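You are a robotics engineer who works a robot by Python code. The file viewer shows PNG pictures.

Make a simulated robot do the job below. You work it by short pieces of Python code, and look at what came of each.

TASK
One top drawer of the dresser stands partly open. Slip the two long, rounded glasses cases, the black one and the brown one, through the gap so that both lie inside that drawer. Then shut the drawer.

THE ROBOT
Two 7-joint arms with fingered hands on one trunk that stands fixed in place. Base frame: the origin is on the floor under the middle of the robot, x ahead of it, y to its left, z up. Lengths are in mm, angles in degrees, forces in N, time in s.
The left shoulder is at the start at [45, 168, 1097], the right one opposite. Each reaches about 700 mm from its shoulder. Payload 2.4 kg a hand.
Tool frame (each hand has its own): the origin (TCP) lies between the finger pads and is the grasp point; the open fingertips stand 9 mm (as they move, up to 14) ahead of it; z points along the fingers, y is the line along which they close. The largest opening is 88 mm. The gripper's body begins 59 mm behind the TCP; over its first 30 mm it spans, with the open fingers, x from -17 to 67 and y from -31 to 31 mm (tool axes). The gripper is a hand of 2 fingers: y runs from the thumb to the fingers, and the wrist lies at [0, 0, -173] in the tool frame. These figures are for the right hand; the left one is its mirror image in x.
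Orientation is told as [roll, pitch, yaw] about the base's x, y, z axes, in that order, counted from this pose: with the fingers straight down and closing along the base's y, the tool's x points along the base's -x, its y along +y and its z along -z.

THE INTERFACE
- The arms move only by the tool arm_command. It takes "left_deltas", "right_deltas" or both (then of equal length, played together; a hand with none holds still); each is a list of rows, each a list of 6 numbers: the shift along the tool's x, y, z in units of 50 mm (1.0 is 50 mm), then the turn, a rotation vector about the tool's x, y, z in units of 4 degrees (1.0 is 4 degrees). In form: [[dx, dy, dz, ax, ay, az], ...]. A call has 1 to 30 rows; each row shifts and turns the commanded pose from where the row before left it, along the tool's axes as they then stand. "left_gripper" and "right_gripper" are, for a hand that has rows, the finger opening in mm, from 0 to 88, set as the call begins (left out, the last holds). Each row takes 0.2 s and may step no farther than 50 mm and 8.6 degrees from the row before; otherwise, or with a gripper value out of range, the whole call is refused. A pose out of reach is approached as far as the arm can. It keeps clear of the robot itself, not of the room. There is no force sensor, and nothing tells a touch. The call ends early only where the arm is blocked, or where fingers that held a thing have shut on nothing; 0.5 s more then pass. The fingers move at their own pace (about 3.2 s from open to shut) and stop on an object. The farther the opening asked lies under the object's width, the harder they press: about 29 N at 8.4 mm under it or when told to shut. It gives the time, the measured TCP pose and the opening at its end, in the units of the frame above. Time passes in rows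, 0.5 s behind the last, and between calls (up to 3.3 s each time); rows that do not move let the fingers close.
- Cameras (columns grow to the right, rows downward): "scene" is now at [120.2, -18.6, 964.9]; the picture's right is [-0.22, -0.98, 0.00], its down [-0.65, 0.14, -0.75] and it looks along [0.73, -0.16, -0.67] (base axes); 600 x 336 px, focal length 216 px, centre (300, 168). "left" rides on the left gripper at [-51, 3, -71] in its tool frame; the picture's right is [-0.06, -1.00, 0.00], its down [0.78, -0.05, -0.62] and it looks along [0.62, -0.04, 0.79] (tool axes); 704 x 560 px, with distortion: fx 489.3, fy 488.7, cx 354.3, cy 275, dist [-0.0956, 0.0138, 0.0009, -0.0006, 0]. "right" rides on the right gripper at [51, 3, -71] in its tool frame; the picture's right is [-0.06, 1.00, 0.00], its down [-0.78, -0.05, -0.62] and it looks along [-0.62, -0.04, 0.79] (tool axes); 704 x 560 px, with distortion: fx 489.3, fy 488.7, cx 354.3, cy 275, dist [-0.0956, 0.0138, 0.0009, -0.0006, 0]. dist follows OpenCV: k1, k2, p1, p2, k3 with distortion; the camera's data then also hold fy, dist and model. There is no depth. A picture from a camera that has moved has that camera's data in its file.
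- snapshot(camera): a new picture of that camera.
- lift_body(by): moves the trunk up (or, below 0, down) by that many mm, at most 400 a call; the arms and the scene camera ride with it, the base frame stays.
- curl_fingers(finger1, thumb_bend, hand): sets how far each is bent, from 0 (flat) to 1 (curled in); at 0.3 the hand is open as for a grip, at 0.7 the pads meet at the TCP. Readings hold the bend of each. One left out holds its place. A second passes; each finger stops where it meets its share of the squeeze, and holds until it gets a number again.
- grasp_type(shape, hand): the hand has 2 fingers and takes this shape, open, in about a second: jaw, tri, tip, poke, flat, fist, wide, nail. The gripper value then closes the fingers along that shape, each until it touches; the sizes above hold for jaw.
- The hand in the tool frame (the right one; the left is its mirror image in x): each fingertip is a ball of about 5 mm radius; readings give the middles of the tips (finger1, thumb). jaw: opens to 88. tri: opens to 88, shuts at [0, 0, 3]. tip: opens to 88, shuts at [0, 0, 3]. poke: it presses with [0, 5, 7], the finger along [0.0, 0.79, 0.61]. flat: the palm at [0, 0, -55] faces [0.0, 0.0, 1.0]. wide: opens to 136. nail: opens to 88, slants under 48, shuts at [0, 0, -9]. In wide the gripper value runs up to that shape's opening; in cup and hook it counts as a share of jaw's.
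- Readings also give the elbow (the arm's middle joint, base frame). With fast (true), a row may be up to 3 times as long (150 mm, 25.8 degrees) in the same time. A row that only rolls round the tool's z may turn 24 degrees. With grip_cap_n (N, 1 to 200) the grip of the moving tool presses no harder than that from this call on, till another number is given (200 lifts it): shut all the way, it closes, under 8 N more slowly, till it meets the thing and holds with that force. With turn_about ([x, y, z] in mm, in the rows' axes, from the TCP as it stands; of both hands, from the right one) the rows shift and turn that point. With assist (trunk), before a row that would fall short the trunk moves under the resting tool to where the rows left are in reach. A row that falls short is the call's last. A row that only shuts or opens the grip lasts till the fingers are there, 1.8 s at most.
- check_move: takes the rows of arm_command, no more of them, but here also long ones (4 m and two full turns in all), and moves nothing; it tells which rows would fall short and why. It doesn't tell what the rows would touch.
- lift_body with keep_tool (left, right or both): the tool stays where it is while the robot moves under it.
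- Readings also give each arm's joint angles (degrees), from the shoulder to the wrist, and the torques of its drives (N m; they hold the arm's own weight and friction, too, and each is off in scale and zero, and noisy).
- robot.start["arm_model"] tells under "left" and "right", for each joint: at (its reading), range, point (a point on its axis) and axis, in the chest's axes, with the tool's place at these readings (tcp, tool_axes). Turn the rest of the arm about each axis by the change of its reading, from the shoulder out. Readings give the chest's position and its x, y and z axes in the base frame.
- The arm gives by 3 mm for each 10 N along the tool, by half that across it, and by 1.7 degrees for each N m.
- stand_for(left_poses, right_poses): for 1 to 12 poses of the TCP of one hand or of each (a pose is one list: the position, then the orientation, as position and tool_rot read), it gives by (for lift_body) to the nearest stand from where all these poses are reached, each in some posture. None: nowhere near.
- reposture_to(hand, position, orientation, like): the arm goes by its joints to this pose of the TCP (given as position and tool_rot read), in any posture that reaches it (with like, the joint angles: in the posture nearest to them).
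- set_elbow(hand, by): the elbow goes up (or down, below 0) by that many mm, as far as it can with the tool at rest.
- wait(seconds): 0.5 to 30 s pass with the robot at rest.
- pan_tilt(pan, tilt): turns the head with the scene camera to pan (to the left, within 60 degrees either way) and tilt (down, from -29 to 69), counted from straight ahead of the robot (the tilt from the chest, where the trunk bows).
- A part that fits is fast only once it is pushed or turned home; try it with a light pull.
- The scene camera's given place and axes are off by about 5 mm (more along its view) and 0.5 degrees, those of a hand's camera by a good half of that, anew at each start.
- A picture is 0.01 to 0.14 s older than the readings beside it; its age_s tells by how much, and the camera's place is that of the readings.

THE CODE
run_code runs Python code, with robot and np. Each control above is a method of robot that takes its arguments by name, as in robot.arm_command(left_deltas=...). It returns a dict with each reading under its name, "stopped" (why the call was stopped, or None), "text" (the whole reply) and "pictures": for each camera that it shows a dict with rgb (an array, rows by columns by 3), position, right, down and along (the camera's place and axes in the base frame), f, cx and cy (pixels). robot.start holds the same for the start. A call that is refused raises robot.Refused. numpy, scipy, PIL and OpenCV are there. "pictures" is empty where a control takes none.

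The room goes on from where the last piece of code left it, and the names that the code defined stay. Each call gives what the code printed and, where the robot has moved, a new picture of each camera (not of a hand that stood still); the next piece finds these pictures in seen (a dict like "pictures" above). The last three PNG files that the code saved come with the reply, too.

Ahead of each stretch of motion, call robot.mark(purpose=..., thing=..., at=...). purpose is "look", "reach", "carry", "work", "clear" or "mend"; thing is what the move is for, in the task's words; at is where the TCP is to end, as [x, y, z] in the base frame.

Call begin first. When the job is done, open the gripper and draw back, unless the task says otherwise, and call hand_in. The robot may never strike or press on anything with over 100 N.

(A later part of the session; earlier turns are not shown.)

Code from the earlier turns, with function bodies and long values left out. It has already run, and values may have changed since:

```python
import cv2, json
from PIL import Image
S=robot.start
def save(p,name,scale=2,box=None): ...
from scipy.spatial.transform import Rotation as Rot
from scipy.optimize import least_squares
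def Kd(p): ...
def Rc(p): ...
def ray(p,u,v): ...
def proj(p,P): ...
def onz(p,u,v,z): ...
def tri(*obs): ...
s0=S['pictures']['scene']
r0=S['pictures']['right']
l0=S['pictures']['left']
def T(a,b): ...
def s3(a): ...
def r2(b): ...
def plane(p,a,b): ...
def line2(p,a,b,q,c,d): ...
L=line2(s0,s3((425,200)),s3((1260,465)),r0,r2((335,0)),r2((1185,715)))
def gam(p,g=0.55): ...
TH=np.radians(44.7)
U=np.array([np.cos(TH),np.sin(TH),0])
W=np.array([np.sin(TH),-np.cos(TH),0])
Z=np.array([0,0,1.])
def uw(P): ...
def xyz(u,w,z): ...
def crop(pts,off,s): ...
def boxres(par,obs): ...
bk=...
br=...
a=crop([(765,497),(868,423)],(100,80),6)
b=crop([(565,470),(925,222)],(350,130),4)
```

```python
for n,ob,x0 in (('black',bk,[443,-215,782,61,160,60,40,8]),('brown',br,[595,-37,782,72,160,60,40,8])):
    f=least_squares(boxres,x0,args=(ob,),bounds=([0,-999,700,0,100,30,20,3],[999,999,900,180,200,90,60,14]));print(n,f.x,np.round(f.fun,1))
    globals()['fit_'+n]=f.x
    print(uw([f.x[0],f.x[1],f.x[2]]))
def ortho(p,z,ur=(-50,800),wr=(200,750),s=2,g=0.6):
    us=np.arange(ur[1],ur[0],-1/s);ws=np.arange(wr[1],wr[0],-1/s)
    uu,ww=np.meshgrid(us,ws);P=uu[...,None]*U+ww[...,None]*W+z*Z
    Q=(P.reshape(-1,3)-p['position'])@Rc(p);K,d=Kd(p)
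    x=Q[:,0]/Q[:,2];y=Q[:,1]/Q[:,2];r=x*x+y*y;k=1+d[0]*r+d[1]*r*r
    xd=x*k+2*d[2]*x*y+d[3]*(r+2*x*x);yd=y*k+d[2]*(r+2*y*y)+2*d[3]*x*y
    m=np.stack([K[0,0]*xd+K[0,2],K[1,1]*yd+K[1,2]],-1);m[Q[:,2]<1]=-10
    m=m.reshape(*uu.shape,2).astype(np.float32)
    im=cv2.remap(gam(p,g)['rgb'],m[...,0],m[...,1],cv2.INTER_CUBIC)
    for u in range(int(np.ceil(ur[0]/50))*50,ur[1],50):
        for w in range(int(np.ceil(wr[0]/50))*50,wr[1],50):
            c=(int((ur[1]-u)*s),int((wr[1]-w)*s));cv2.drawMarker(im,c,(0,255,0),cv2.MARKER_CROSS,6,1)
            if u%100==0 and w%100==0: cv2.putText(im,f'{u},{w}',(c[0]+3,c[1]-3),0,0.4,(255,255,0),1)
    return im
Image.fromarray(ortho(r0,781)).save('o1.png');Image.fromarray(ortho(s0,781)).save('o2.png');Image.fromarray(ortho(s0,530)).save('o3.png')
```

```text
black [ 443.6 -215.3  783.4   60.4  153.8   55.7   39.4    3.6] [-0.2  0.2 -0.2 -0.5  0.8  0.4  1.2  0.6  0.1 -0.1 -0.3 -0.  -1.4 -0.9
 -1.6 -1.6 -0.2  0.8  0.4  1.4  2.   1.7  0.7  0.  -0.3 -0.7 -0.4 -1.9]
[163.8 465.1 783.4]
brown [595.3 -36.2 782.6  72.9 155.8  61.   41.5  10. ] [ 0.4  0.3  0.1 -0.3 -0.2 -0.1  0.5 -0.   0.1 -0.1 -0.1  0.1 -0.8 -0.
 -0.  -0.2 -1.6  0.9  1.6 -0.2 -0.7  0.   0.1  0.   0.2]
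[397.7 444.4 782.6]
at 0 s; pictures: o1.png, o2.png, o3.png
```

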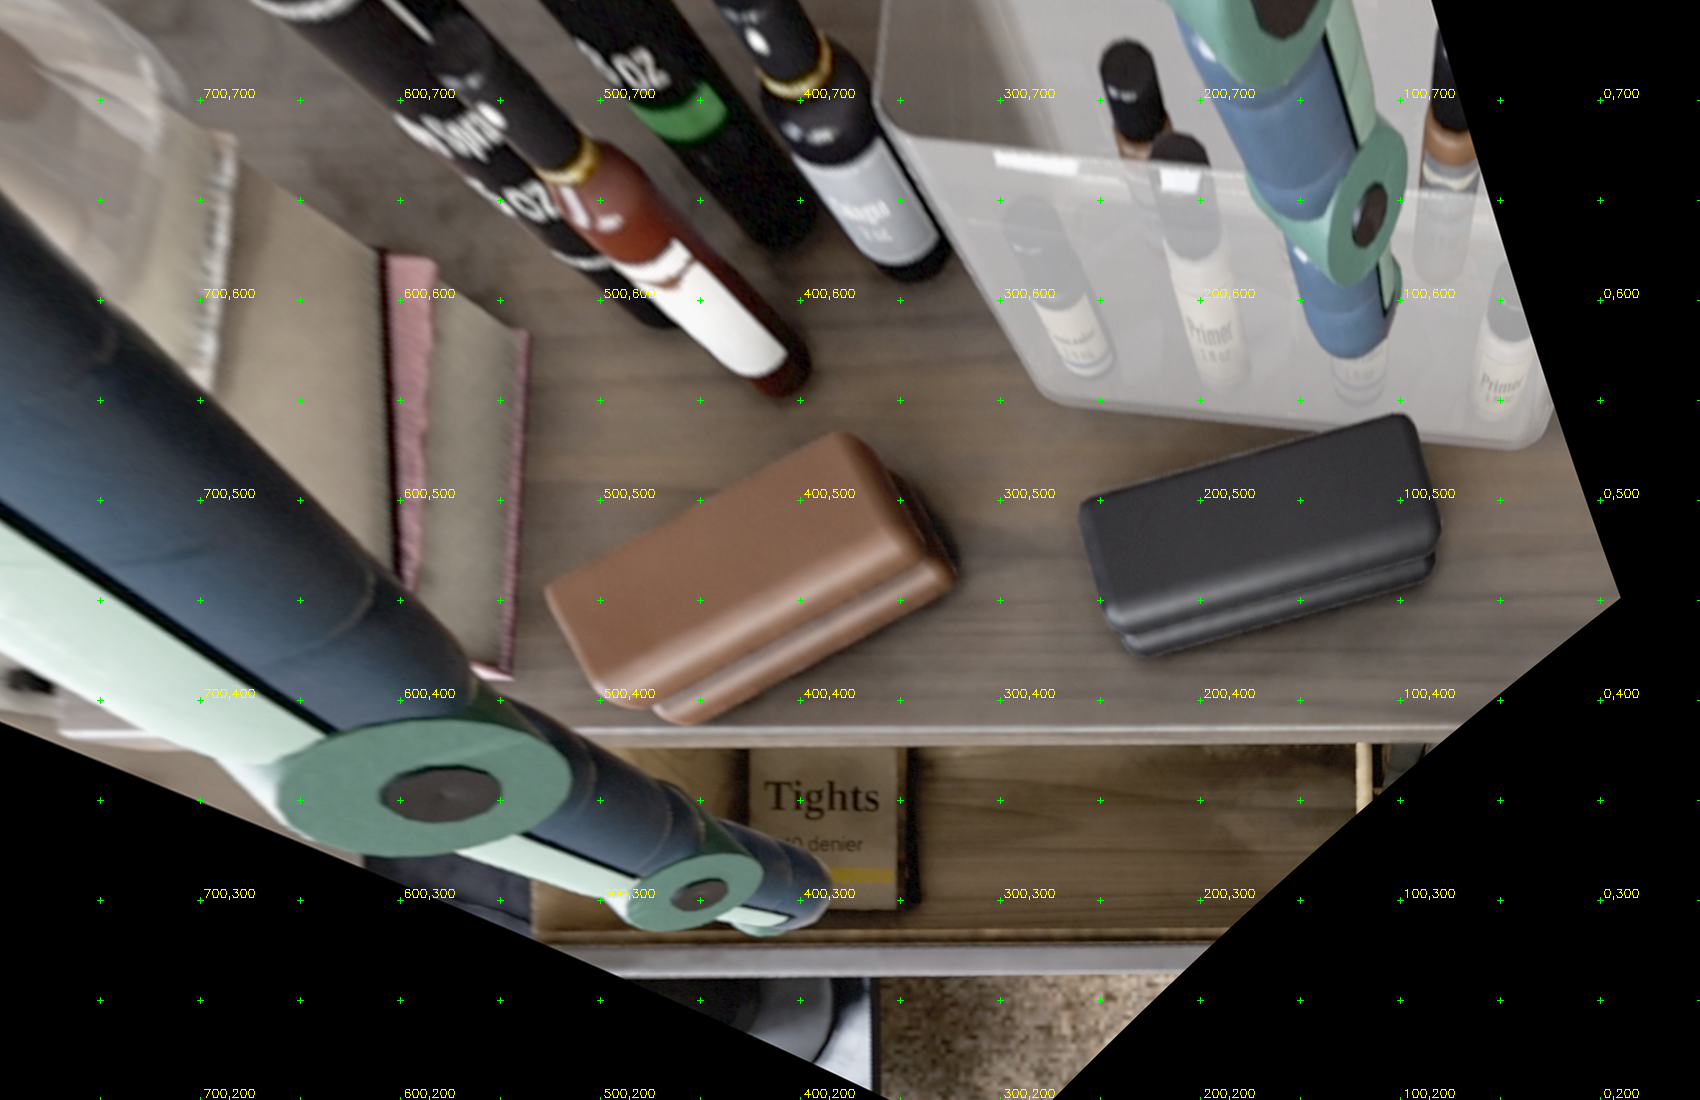

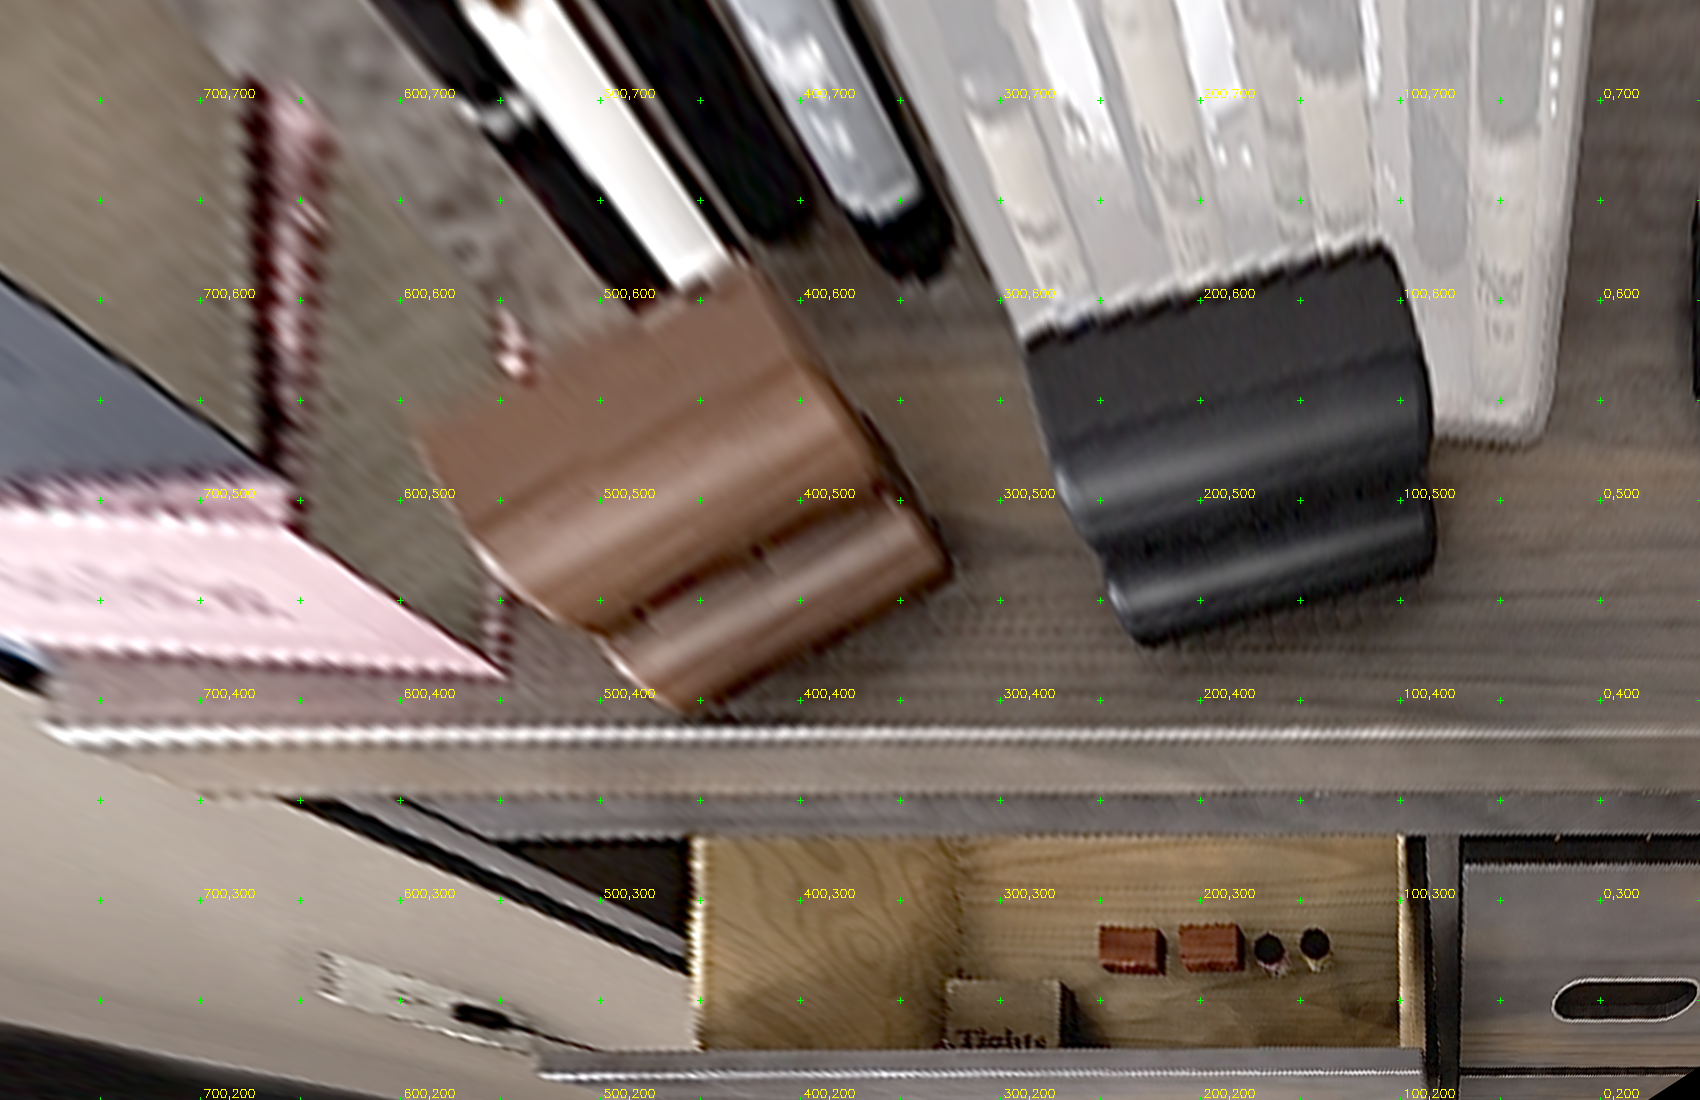

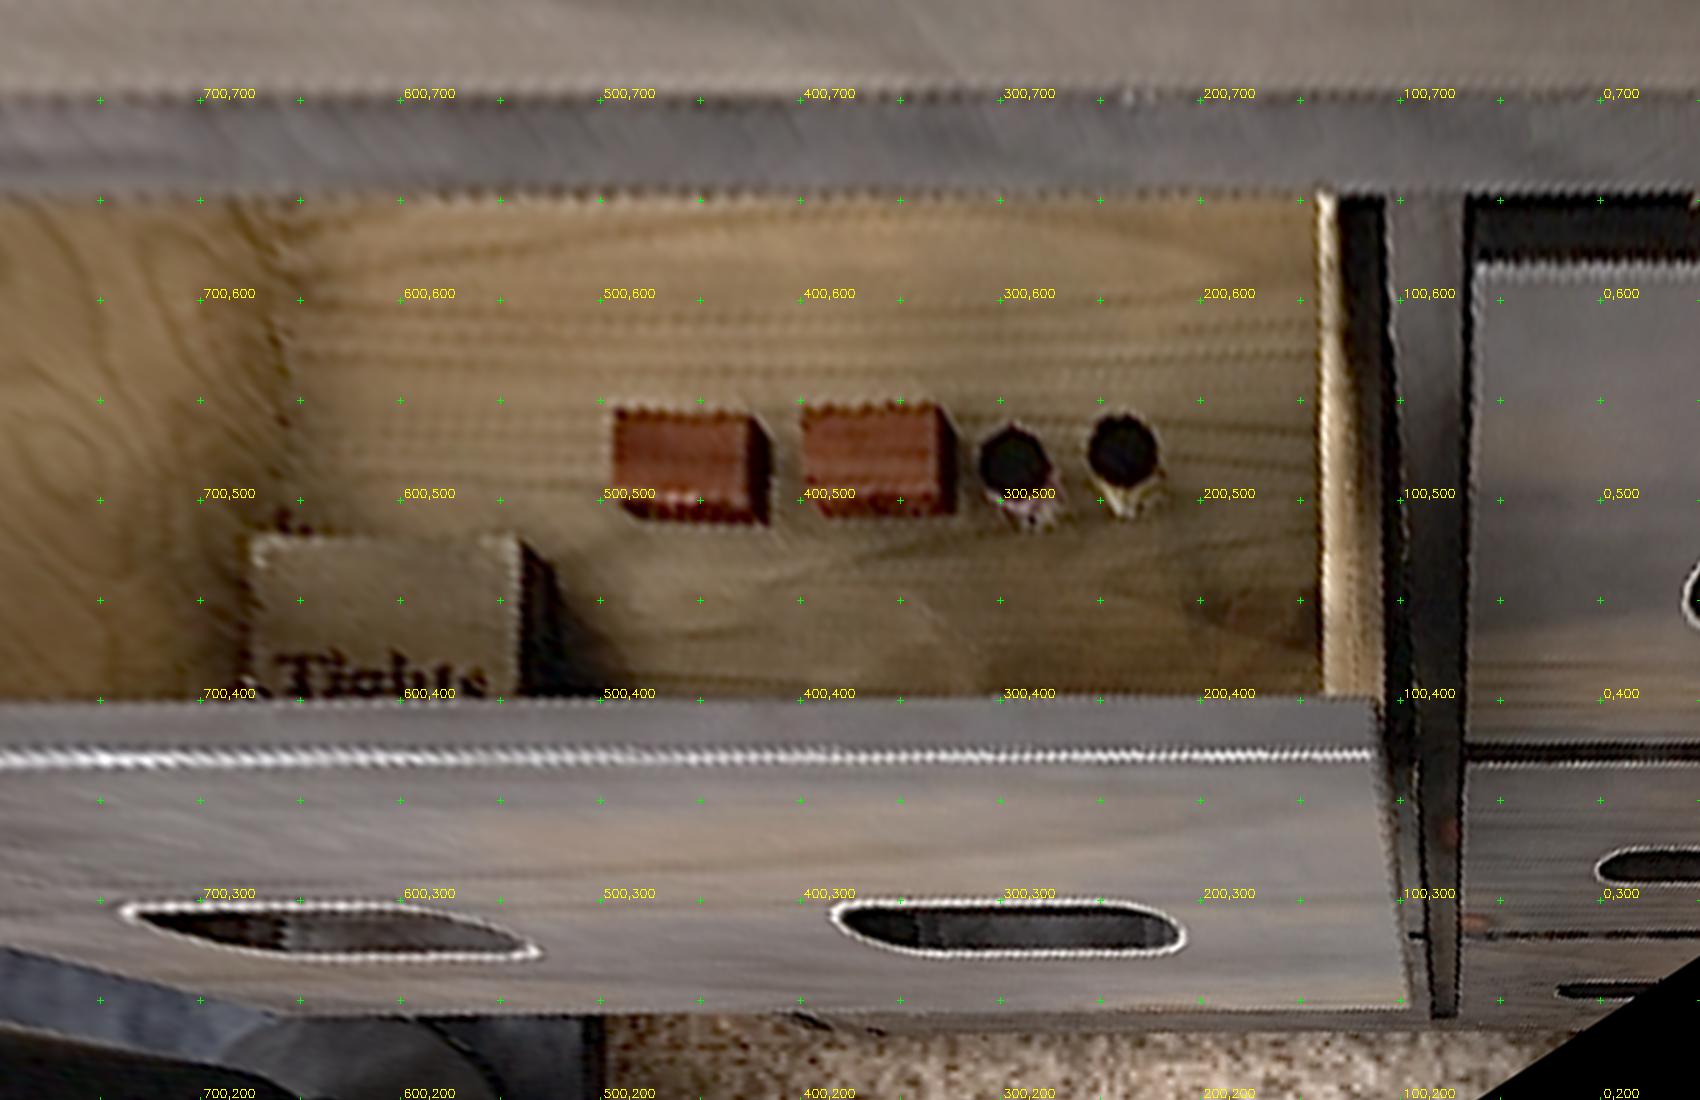

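```python
def pose(P,rpy): return [float(v) for v in list(P)+list(rpy)]
gb=pose([443.6,-215.3,800],[0,0,60.5]);gr=pose([595.3,-36.2,800],[0,0,72.8])
pb=pose(xyz(235,340,546),[0,0,44.7]);pr=pose(xyz(420,340,546),[0,0,44.7])
for n,ps in (('gb',[gb]),('gr',[gr]),('pb',[pb]),('pr',[pr]),('all',[gb,gr,pb,pr])):
    r=robot.stand_for(right_poses=ps);print('R',n,r['text'])
for n,ps in (('gr',[gr]),('pr',[pr]),('pb',[pb])):
    r=robot.stand_for(left_poses=ps);print('L',n,r['text'])
print(r)
for x in (560,580,600,620,650,700,750,800):
    print(x,[robot.stand_for(right_poses=[pose([x,-168,z],[0,0,45])]).get('by') for z in (900,800,700,600,500)])
```

```text
R gb by: 0.0
R gr by: None
R pb by: -200.0
R pr by: -300.0
R all by: None
L gr by: None
L pr by: -300.0
L pb by: -200.0
{'stopped': None, 'text': 'by: -200.0', 'by': -200.0, 'pictures': {}}
560 [None, -200.0, -300.0, -300.0, -300.0]
580 [None, None, -300.0, -300.0, -300.0]
600 [None, None, None, -300.0, None]
620 [None, None, None, None, None]
650 [None, None, None, None, None]
700 [None, None, None, None, None]
750 [None, None, None, None, None]
800 [None, None, None, None, None]
at 0 s; pictures: scene
```

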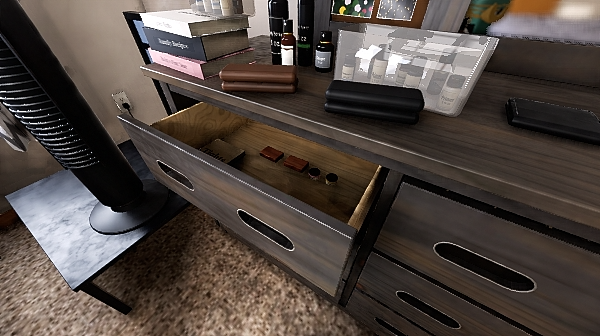

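```python
import time
R0=np.diag([-1.,1,-1])
def Rtool(rpy): return Rot.from_euler('xyz',rpy,degrees=True).as_matrix()@R0
def rpy_of(R): return Rot.from_matrix(R@R0.T).as_euler('xyz',degrees=True)
def Rg(az,tilt=0,lean=0):
    # tool x along azimuth az; fingers tilted toward az by tilt; lean: fingers toward the right of az
    a=np.radians(az);x=np.array([np.cos(a),np.sin(a),0]);z=-Z;y=np.cross(z,x)
    R=np.array([x,y,z]).T@Rot.from_euler('y',tilt,degrees=True).as_matrix()
    return Rot.from_rotvec(x*np.radians(lean)).as_matrix()@R
print(Rg(45,30,0),Rg(45,0,20))
t=time.time()
for lean in (0,5,10,20):
  print('lean',lean,[(tl,robot.stand_for(right_poses=[pose([595.3,-36.2,800],rpy_of(Rg(72.8,tl,lean)))])['by']) for tl in (0,10,15,20,25,30,35,40,50)])
print(time.time()-t)
for zw in (1100,1000,900,800,700,600,500):
    row=[];last='x'
    for xw in range(380,640,10):
        b=robot.stand_for(right_poses=[pose([xw+122,-168,zw-122],rpy_of(Rg(0,45)))])['by']
        if b!=last: row.append((xw,b));last=b
        if b is None: break
    print(zw,row,round(time.time()-t))
```

```text
[[ 0.6  0.7  0.4]
 [ 0.6 -0.7  0.4]
 [ 0.5  0.  -0.9]] [[ 0.7  0.7 -0.2]
 [ 0.7 -0.7  0.2]
 [-0.  -0.3 -0.9]]
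lean 0 [(0, None), (10, None), (15, None), (20, None), (25, None), (30, -200.0), (35, -200.0), (40, -300.0), (50, -300.0)]
lean 5 [(0, None), (10, None), (15, None), (20, None), (25, None), (30, None), (35, -300.0), (40, -300.0), (50, -300.0)]
lean 10 [(0, None), (10, None), (15, None), (20, None), (25, None), (30, None), (35, None), (40, None), (50, -300.0)]
lean 20 [(0, None), (10, None), (15, None), (20, None), (25, None), (30, None), (35, None), (40, None), (50, None)]
7.339616537094116
1100 [(380, 0.0), (520, -100.0), (550, None)] 11
1000 [(380, 0.0), (460, -100.0), (490, -200.0), (570, None)] 15
900 [(380, 0.0), (420, -100.0), (480, -200.0), (510, -300.0), (600, None)] 20
800 [(380, -100.0), (440, -200.0), (500, -300.0), (610, None)] 25
700 [(380, -200.0), (460, -300.0), (600, None)] 29
600 [(380, -200.0), (390, -300.0), (570, None)] 34
500 [(380, -300.0), (510, None)] 37
at 0 s; pictures: scene
```

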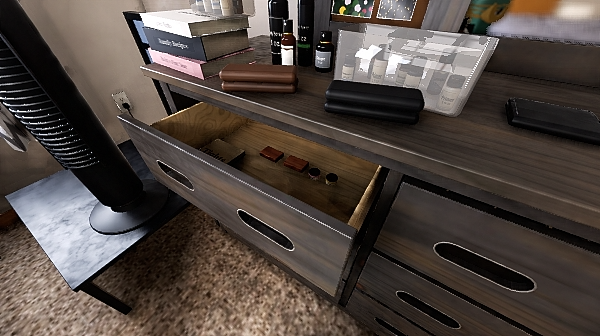

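```python
print('bin rim',uw(line2(s0,s3((1020,92)),s3((1490,118)),r0,r2((520,835)),r2((290,700)))))
X,e=T((1015,90),(533,855));print('bin corner',uw(X),e)
# side table: leg foot on the floor and the corner above it
F=onz(s0,*s3((383,942)),0);print('foot',F)
o,r=ray(s0,*s3((222,868)))
for z in (300,350,400,450): print(z,onz(s0,*s3((222,868)),z),'fan base',onz(s0,*s3((375,610)),z))
# closed neighbour drawer: top edge at z=712
for q in ((1210,548),(1500,657),(1795,765)): print('closed front top',uw(onz(s0,*s3(q),711)))
for q in ((355,348),(1057,715)): print('open front top',uw(onz(s0,*s3(q),711)))
for q in ((385,340),(1070,688)): print('open front inner',uw(onz(s0,*s3(q),711)))
for q in crop([(885,0),(1415,640),(1010,0),(1415,490)],(350,130),4): print('r front',uw(onz(r0,*q,711)))
for q in crop([(815,0),(1375,675),(850,0)],(350,130),4): print('r box front',uw(onz(r0,*q,668)))
# finger joints in the tool frame
Rt=Rtool(S['right_tool_rot']);Pt=np.array(S['right_position'])
for n,q in (('distal +',(1275,527)),('mid +',(1305,728)),('distal -',(140,582)),('mid -',(120,768)),('mid edge +',(1400,750)),('mid edge -',(30,810)),('dist edge +',(1345,545)),('dist edge -',(75,610))):
    o,r=ray(r0,*r2(q));o=(o-Pt)@Rt;r=r@Rt
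    print(n,[o+r*(x-o[0])/r[0] for x in (6,9)])
AM=S['arm_model']
def fk(q,side,rd):
    m=AM[side];R=np.eye(3);t=np.zeros(3);pts=[]
    for i in range(7):
        p=np.array(m['point'][i]);a=np.array(m['axis'][i]);a=a/np.linalg.norm(a)
        pts.append(R@p+t)
        Ri=Rot.from_rotvec(a*np.radians(q[i]-m['at'][i])).as_matrix()
        t=t+R@(p-Ri@p);R=R@Ri
    C=np.array(rd['chest axes']).T;c=np.array(rd['chest position'])
    return np.array(pts)@C.T+c,C@(R@np.array(m['tcp'])+t)+c,C@R@np.array(m['tool_axes']).T
print(fk(S['right_joint angles'],'right',S))
```

```text
bin rim [[269.9 543.  887.3]
 [ 32.5 500.8 904.5]]
bin corner [276.1 549.9 886.8] [0.5, 0.5]
foot [501.4 572.4   0. ]
300 [481.9 559.4 300. ] fan base [794.5 535.1 300. ]
350 [454.7 516.  350. ] fan base [743.8 493.5 350. ]
400 [427.5 472.5 400. ] fan base [693.1 451.8 400. ]
450 [400.3 429.  450. ] fan base [642.4 410.2 450. ]
closed front top [ 65.  399.5 711. ]
closed front top [-66.1 399.6 711. ]
closed front top [-165.   401.3  711. ]
open front top [701.  257.4 711. ]
open front top [ 96.1 259.2 711. ]
open front inner [694.9 277.6 711. ]
open front inner [ 96.4 274.8 711. ]
r front [353.1 275.8 711. ]
r front [612.5 273.7 711. ]
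r front [372.4 257.4 711. ]
r front [563.  252.2 711. ]
r box front [367.2 286.1 668. ]
r box front [671.9 287.3 668. ]
r box front [373.1 280.5 668. ]
distal + [array([  6. ,  41.2, -15.3]), array([  9. ,  38.6, -19. ])]
mid + [array([  6. ,  34.5, -33.9]), array([  9. ,  32.3, -36.4])]
distal - [array([  6. , -42.9, -15.1]), array([  9. , -39.7, -18.9])]
mid - [array([  6. , -35.6, -33.2]), array([  9. , -33. , -35.8])]
mid edge + [array([  6. ,  39.2, -36. ]), array([  9. ,  36.7, -38.3])]
mid edge - [array([  6. , -40. , -36.3]), array([  9. , -37.1, -38.7])]
dist edge + [array([  6. ,  45.3, -17.7]), array([  9. ,  42.4, -21.3])]
dist edge - [array([  6. , -46.8, -18.1]), array([  9. , -43.3, -21.7])]
(array([[  44.4, -102.8, 1097.5],
       [  44.5, -166.9, 1097.5],
       [ 104.1, -221.4, 1090.3],
       [ 260.7, -331. , 1085.7],
       [ 301.7, -267.6, 1123.5],
       [ 333. , -117.2, 1195.7],
       [ 333.1, -117.3, 1140.7]]), array([ 333.6, -117.4, 1022.6]), array([[-1., -0.,  0.],
       [-0.,  1., -0.],
       [-0., -0., -1.]]))
at 0 s; pictures: none, as the robot has not moved
```

```python
from scipy.spatial.transform import Slerp
last=S
def cur(side,rd=None):
    rd=rd or last;return np.array(rd[side+'_position'],float),Rtool(rd[side+'_tool_rot'])
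def bez(Ps,t):
    Ps=[np.array(p,float)[None]*np.ones((len(t),1)) for p in Ps]
    while len(Ps)>1: Ps=[a*(1-t[:,None])+b*t[:,None] for a,b in zip(Ps,Ps[1:])]
    return Ps[0]
def seg(Ps,Ra,Rb,v=30,r0=0.,r1=1.,n=200):
    t=np.linspace(0,1,n);s=np.clip((t-r0)/(r1-r0),0,1)
    return bez(Ps,t),Slerp([0,1],Rot.from_matrix([Ra,Rb]))(s).as_matrix(),np.full(n,float(v))
def timed(segs,wmax=7.8,ramp=2.0,N=None):
    P=np.concatenate([s[0] for s in segs]);R=Rot.from_matrix(np.concatenate([s[1] for s in segs]));V=np.concatenate([s[2] for s in segs])
    d=np.maximum(np.linalg.norm(np.diff(P,axis=0),axis=1)/V[1:],np.degrees((R[:-1].inv()*R[1:]).magnitude())/wmax)+1e-7
    c=np.r_[0,np.cumsum(d)];N=N or int(np.ceil(c[-1]+ramp))
    k=np.arange(N)+.5;w=np.minimum(1,np.minimum(k,N-k)/ramp);s=np.minimum(np.cumsum(w)/w.sum()*c[-1],c[-1])
    return list(zip(np.stack([np.interp(s,c,P[:,i]) for i in range(3)],1),Slerp(c,R)(s).as_matrix()))
def rows(start,poses):
    P,R=start;out=[]
    for p,r in poses:
        out.append([float(x) for x in np.r_[R.T@(p-P)/50,np.degrees(Rot.from_matrix(R.T@r).as_rotvec())/4]]);P,R=p,r
    return out
def show(r,side='right'):
    global last
    last=r
    print('stopped',r['stopped'],'t',r['clock'])
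    for s in ([side] if side!='both' else ['left','right']):
        print(s,r[s+'_position'],'uw',uw(r[s+'_position']),r[s+'_tool_rot'],'grip',r[s+'_gripper_width'],r[s+'_fingertips'])
        print(' q',r[s+'_joint angles'],'tau',r[s+'_joint torques'],'elbow uw',uw(r[s+'_elbow']))
    print(' chest',r['chest position'],r['chest axes'][2],r['trunk travel left (down, up)'])
P,R=cur('right');Rb=Rg(60.5);Gb=np.array([443.5,-215.2,800.])
pre=Gb+[0,0,72]
ps=timed([seg([P,[400,-175,1005],pre+[0,0,70],pre],R,Rb,v=25,r1=0.85)])
rw=rows((P,R),ps);print(len(rw),rpy_of(Rb));print(robot.check_move(right_deltas=rw)['text'])
```

```text
19 [   0.     0.  -119.5]
every row is in reach
right fingertips at the last pose, as now bent (base frame): [[486.0, -239.0, 868.0], [401.0, -191.0, 869.0]]
at 0 s; pictures: scene
```

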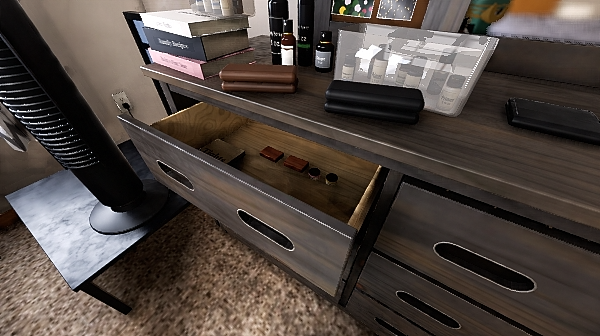

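```python
robot.mark(purpose='reach',thing='black glasses case',at=[float(v) for v in Gb])
r=robot.arm_command(right_deltas=rw,right_gripper=78);show(r);cmdR=ps[-1]
```

```text
stopped None t 5.0
right [443.4, -214.6, 872.3] uw [164.2 464.4 872.3] [0.0, -0.1, -119.4] grip 77.8 [[0.7, 44.5, 3.9], [0.3, -44.5, 3.0]]
 q [84.9, 50.7, -84.5, 92.2, 82.9, -87.2, 70.8] tau [8.47, 1.25, 5.16, 0.51, 0.0, 0.03, 0.02] elbow uw [ -86.7  423.  1063.2]
 chest [29.9, 0.3, 1096.6] [0.1028, -0.0002, 0.9947] [-327.0, 522.0]
at 5 s; pictures: scene, right
```

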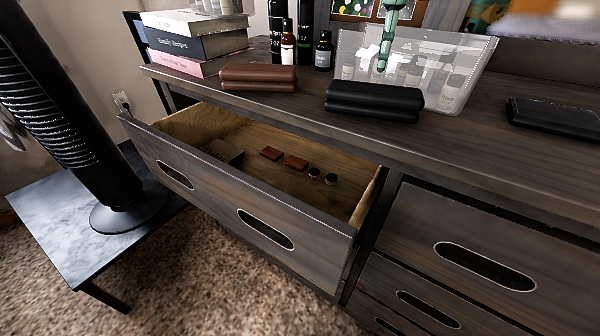

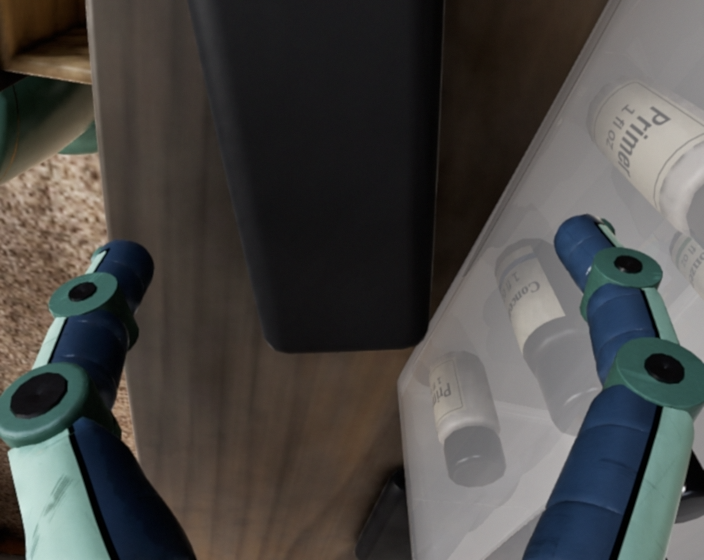

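```python
r1=seen['right'];s1=seen['scene']
bk1=[ray(r1,*q) for q in [(189,5),(210,110),(235,220),(262,330),(300,352),(400,348),(428,325),(435,220),(440,110),(444,5)]]
f=least_squares(boxres,[443,-215,782,61,160,60,40,8],args=(bk+bk1*2,),bounds=([0,-999,700,0,100,30,20,7],[999,999,900,180,200,90,60,14]));print(f.x,np.round(f.fun,1))
f=least_squares(boxres,[443,-215,782,61,160,60,40,8],args=(bk[:16]+bk1*2,),bounds=([0,-999,700,0,100,30,20,7],[999,999,900,180,200,90,60,14]));print(f.x,np.round(f.fun,1))
P,R=cur('right')
for q in [(189,5),(262,330),(428,325),(444,5),(350,350)]: print((onz(r1,*q,813)-P)@R)
for q in [(86,5),(95,130),(108,240),(136,450)]: print('edge',uw(onz(r1,*q,779)))
print('side wall',uw(onz(r1,5,70,668)),uw(onz(r1,85,82,668)))
save(gam(r1),'r1.png',2)
```

```text
[ 438.8 -212.7  787.3   60.1  152.2   57.5   40.9    7. ] [-3.1 -2.6 -2.8 -2.8  0.1  0.2  1.4  1.3  1.5  1.4  1.4  1.8 -1.  -0.8
 -1.4 -2.8 -2.9 -1.8 -1.7  0.5  2.   1.7  3.   1.7  1.6 -0.5 -0.2 -2.2
  0.7  1.2  1.2  0.9  0.4  0.3 -0.6 -0.2 -0.3 -0.4  0.7  1.2  1.2  0.9
  0.4  0.3 -0.6 -0.2 -0.3 -0.4]
[ 439.2 -211.2  792.7   60.1  150.1   56.8   39.2    7.9] [-0.   0.1 -0.  -0.   0.  -0.4  0.3  0.   0.1 -0.   0.   0.5  0.2  0.7
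  0.1 -0.2 -0.2  0.2  0.2 -0.1 -0.2 -0.3 -0.3  0.1 -0.  -0.1 -0.2  0.2
  0.2 -0.1 -0.2 -0.3 -0.3  0.1 -0.  -0.1]
[ 34.6 -37.1  59.2]
[-76.1 -38.2  59.4]
[-77.4  24.   59.4]
[30.2 25.1 59.2]
[-89.   -5.9  59.5]
edge [174.6 377.8 779. ]
edge [132.4 377.6 779. ]
edge [ 83.8 378.5 779. ]
edge [-77.1 379.3 779. ]
side wall [105.1 275.6 668. ] [106.1 322.2 668. ]
at 5 s; pictures: r1.png
```

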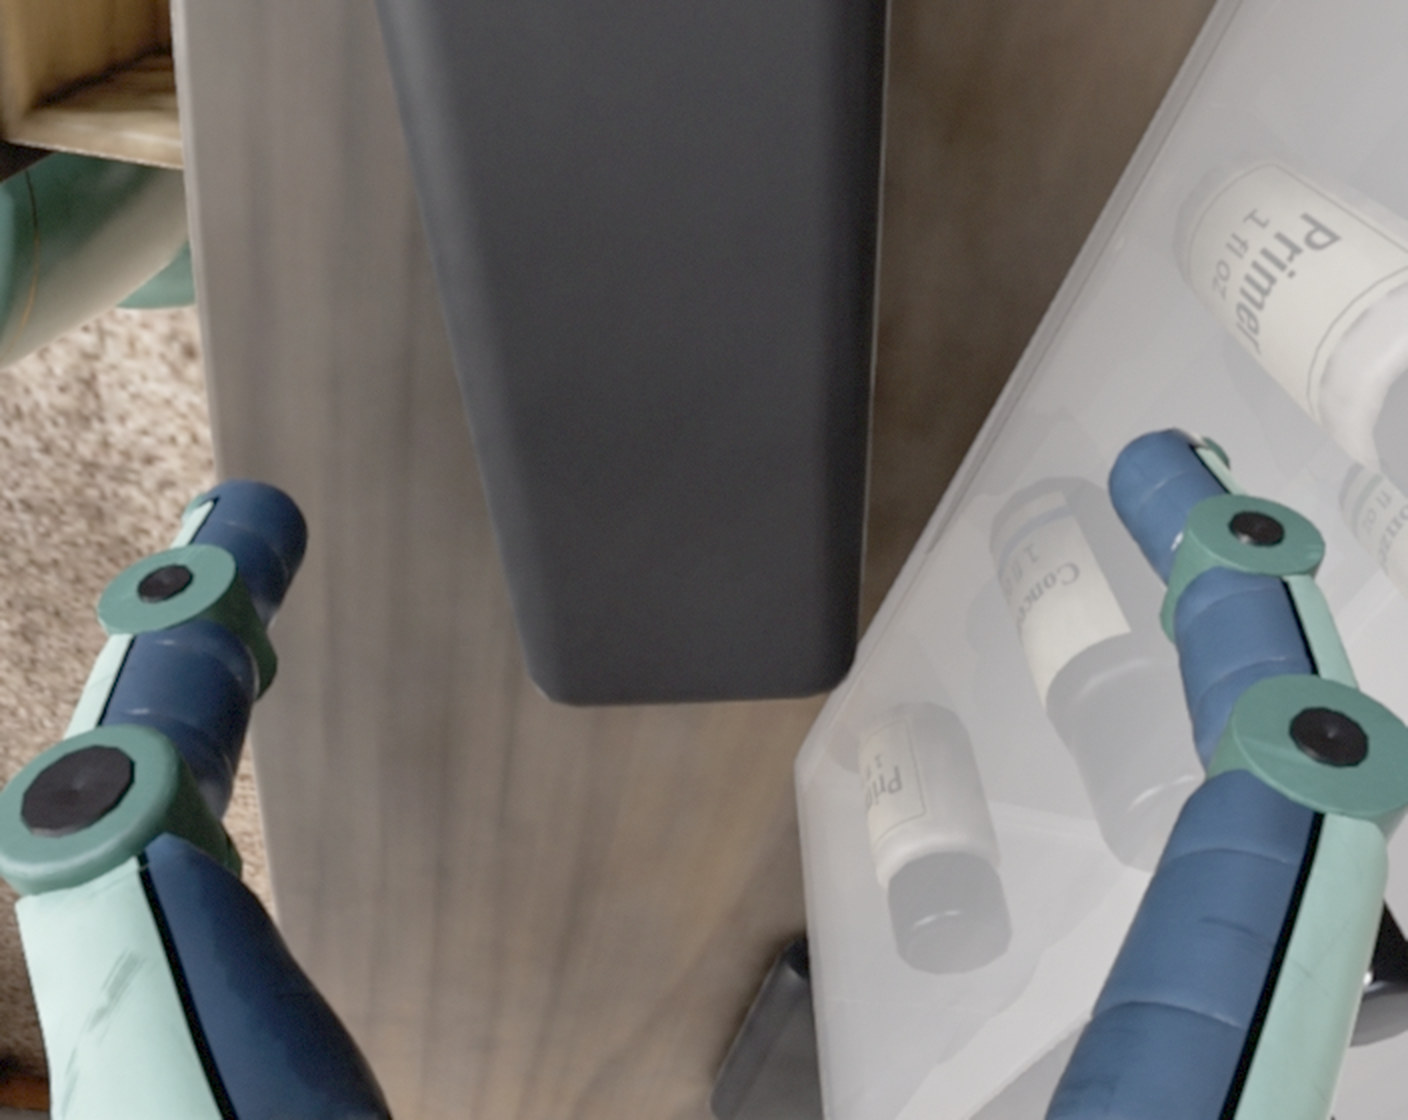

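```python
def tips(rd,side='right'):
    P,R=cur(side,rd);t=np.array(rd[side+'_fingertips']);return t@R.T+P
def marked(p,pts,box,s,rad=5,g=0.6):
    im=Image.fromarray(gam(p,g)['rgb']).crop(box);im=np.array(im.resize((im.width*s,im.height*s),Image.LANCZOS))
    for X in pts:
        q=proj(p,X)[0];d=(np.array(X)-p['position'])@p['along']
        c=(int((q[0]-box[0]+.5)*s),int((q[1]-box[1]+.5)*s));cv2.circle(im,c,int(rad*p['f']/d*s),(255,0,0),1);cv2.drawMarker(im,c,(255,255,0),0,6)
    return im
rd1=last
P,R=cur('right');tp=np.array([[0,44.5,3.4],[0,-44.5,3.4]])@R.T+P
print(proj(r1,tp),proj(s1,tp))
a=marked(r1,tp,(60,200,180,320),6);b=marked(r1,tp,(530,180,650,300),6)
Image.fromarray(np.hstack([a,b])).save('t1.png')
Image.fromarray(marked(s1,tp,(350,0,440,90),12,g=1)).save('t2.png')
```

```text
[[585.6 228.5]
 [117.6 252.7]] [[380.1  51.4]
 [378.4  67.5]]
at 5 s; pictures: t1.png, t2.png
```

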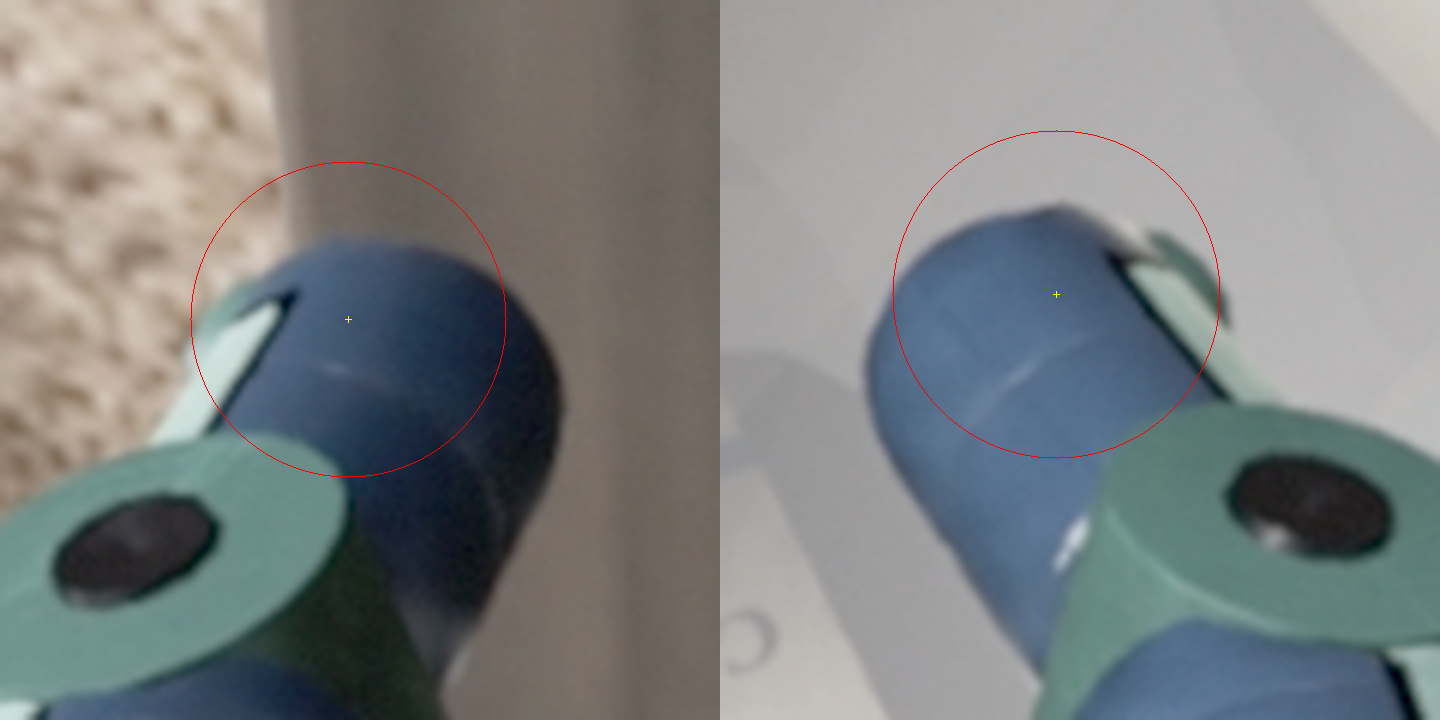

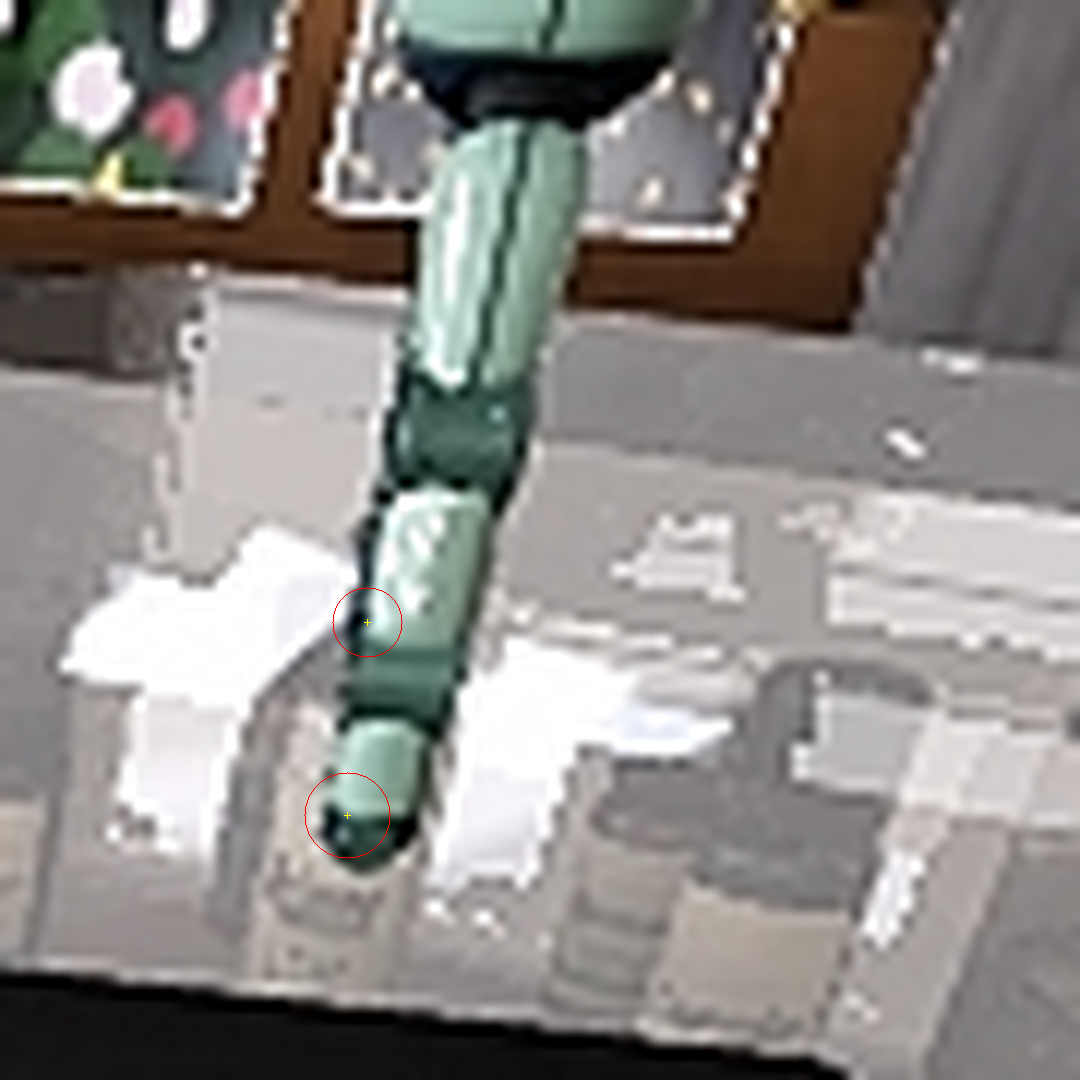

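```python
def corr(p,c):
    q=dict(p);R=Rc(p);q['position']=np.array(p['position'])+R@c[:3];R=R@Rot.from_rotvec(np.radians(c[3:])).as_matrix()
    q['right'],q['down'],q['along']=R.T;return q
px_bk_r0=crop([(300,447),(500,527),(800,655),(1080,775),(1128,830),(1122,905),(1060,1030),(1010,1112),(970,1126),(700,1025),(400,912),(180,832),(140,780),(160,650),(185,545),(245,478)],(60,0),4)
px_bk_s0=crop([(1075,322),(1400,352),(1750,392),(1785,450),(1795,530),(1715,678),(1400,632),(1030,578),(995,530),(1002,425),(1040,360)],(200,40),8)
px_bk_r1=[(189,5),(210,110),(235,220),(262,330),(300,352),(400,348),(428,325),(435,220),(440,110),(444,5)]
px_br_r0=crop([(200,652),(500,708),(810,767),(843,805),(875,885),(820,975),(755,1053),(450,1010),(140,962),(103,915),(100,840),(130,750),(165,675)],(350,130),4)
px_br_s0=crop([(230,193),(500,198),(755,207),(775,240),(785,330),(770,405),(740,424),(450,414),(200,405),(173,370),(153,270),(190,225)],(200,40),8)
pairs=[((978,97),(567,945)),((864,62),(772,998)),((612,237),(1175,757)),((768,186),(903,900)),((1015,90),(533,855))]
def linedist(p,q,th,w,z):
    o,r=ray(p,*q);u=np.array([np.cos(th),np.sin(th),0]);X=np.array([np.sin(th)*w,-np.cos(th)*w,z]);n=np.cross(u,r);return (X-o)@n/np.linalg.norm(n)
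def ba(x):
    ch,cs=x[:6],x[6:12];zt=x[12];a,b,c,d=corr(r0,ch),corr(r1,ch),corr(s0,cs),corr(s1,cs)
    res=[ch[:3]/2.5,ch[3:]/.3,cs[:3]/np.array([4,4,7]),cs[3:]/.45]
    res.append((proj(b,tp)-[[581.2,241.5],[125.8,266.5]]).ravel()/3)
    res.append((proj(d,tp)[1]-[380.2,68.1])/.7)
    res.append(boxres([x[13],x[14],zt,*x[15:19],8.5],[ray(a,*q) for q in px_bk_r0]+[ray(b,*q) for q in px_bk_r1]+[ray(c,*q) for q in px_bk_s0])/.8)
    res.append(boxres([x[19],x[20],zt,*x[21:25],8.5],[ray(a,*q) for q in px_br_r0]+[ray(c,*q) for q in px_br_s0])/1.)
    for p,q in pairs:
        o1,d1=ray(c,*s3(p));o2,d2=ray(a,*r2(q));n=np.cross(d1,d2);res.append([(o1-o2)@n/np.linalg.norm(n)/2])
    th=np.radians(x[25])
    res.append([linedist(p,q,th,x[26],zt-1)/1.2 for p,q in [(c,s3((425,200))),(c,s3((1260,465))),(a,r2((335,0))),(a,r2((1185,715))),(b,(88,5)),(b,(97,130)),(b,(110,240))]])
    return np.concatenate(res)
x0=np.r_[np.zeros(12),783,443,-215,60.5,155,58,40,595,-36,72.8,155,60,41,44.7,385]
f=least_squares(lambda d:ba(x0+d),np.zeros(27),x_scale=1.0);x=x0+f.x
np.set_printoptions(precision=2);print('hand',x[:6],'scene',x[6:12]);np.set_printoptions(precision=1)
print('ztop',x[12],'black',x[13:19],'brown',x[19:25],'edge',x[25:]);print(f.fun)
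print(np.sqrt(np.diag(np.linalg.inv(f.jac.T@f.jac))))
CH,CS=x[:6],x[6:12];BA=x
a,b,c=corr(r0,CH),corr(r1,CH),corr(s0,CS)
print('corner outer',uw(tri((c,*s3((1057,715))),(l0,480+610/4-.4,428/4-.4))[0]))
print('bottom corner',uw(tri((c,*s3((1005,890))),(l0,480+305/4-.4,198/4-.4))[0]))
print('front inner',uw(line2(c,s3((385,340)),s3((1070,688)),a,*crop([(885,0),(1415,640)],(350,130),4))))
aa=crop([(640,415),(745,482)],(100,80),6);bb=crop([(865,590),(725,440)],(350,130),4)
for i in range(2):
    X,e=tri((c,*aa[i]),(a,*bb[i]));print('letter',uw(X),e)
```

```text
hand [-0.53 -2.2  -1.87  0.1   0.25  0.08] scene [ 0.03 -2.29  3.2   0.06 -0.13  0.01]
ztop 787.0194284631564 black [ 438.7 -211.8   60.1  152.7   58.9   40.2] brown [588.  -35.9  73.  152.3  59.2  40.3] edge [ 44.6 381.6]
[-0.2 -0.9 -0.7  0.3  0.8  0.3  0.  -0.6  0.5  0.1 -0.3  0.   0.1  0.
 -1.2 -0.3 -0.7  0.2 -0.2 -0.2 -0.4 -0.3  0.2 -0.5  0.5  0.2 -0.3 -0.6
 -0.6  0.   0.1  0.8  0.1 -0.5  0.1  0.5  0.4 -0.1 -0.3 -0.3  0.1  0.5
  0.3  0.1 -0.2  0.6  0.2  0.  -0.5  1.1 -0.  -0.2 -0.1  0.3 -0.5  0.6
  0.5  0.3  0.2  0.   0.2  0.4 -0.1 -0.1  0.4  0.3  0.6 -0.4  0.   0.1
 -0.4 -2.   0.4  0.9 -0.8 -1.1 -0.8 -0.1 -0.3  0.1  0.4 -0.3 -0.6 -0.6
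  1.4 -0.9 -1.3  0.7  1.  -0.5 -0.4  0.5]
[0.6 0.6 0.8 0.2 0.2 0.2 1.9 1.9 1.8 0.3 0.3 0.2 1.  0.5 0.5 0.4 0.8 0.7
 0.8 1.8 1.1 0.7 1.1 1.6 0.9 0.3 1.1]
corner outer [ 98.2 257.3 718.3]
bottom corner [ 98.1 257.8 507.8]
front inner [[660.9 269.4 726.7]
 [ 98.7 274.6 715.6]]
letter [618.1 395.7 563.7] [3.4, 3.4]
letter [535.8 392.7 556.5] [1.5, 1.5]
at 5 s; pictures: none, as the robot has not moved
```

```python
Gb=np.array([438.7,-211.8,808.5]);Rb2=Rg(60.1)
P,R=cmdR
ps=timed([seg([P,Gb+[0,0,45],Gb+[0,0,30],Gb],R,Rb2,v=22)],ramp=1.5)
robot.mark(purpose='reach',thing='black glasses case',at=Gb.tolist())
r=robot.arm_command(right_deltas=rows(cmdR,ps));show(r);cmdR=ps[-1]
r=robot.arm_command(right_deltas=[[0]*6],right_gripper=48,grip_cap_n=22);show(r)
```

```text
stopped None t 6.3
right [438.8, -212.6, 808.4] uw [162.4 459.8 808.4] [-0.1, -0.1, -119.9] grip 77.8 [[0.7, 44.5, 3.9], [0.3, -44.5, 3.0]]
 q [77.1, 48.7, -86.4, 89.5, 77.7, -79.4, 71.4] tau [8.33, 1.76, 4.99, 0.32, 0.06, 0.12, -0.08] elbow uw [ -82.3  415.2 1035.4]
 chest [30.0, 0.3, 1096.6] [0.1029, -0.0001, 0.9947] [-327.0, 522.0]
stopped None t 7.6
right [438.9, -212.5, 808.4] uw [162.5 459.8 808.4] [-0.1, 0.0, -120.0] grip 52.9 [[0.3, 32.1, 4.1], [0.1, -32.1, 2.9]]
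 q [77.1, 48.7, -86.4, 89.5, 77.7, -79.4, 71.4] tau [7.86, 1.2, 4.94, 0.24, -0.02, 0.14, -0.06] elbow uw [ -82.3  415.2 1035.4]
 chest [29.9, 0.3, 1096.5] [0.1028, -0.0002, 0.9947] [-327.0, 522.0]
at 8 s; pictures: scene, right
```

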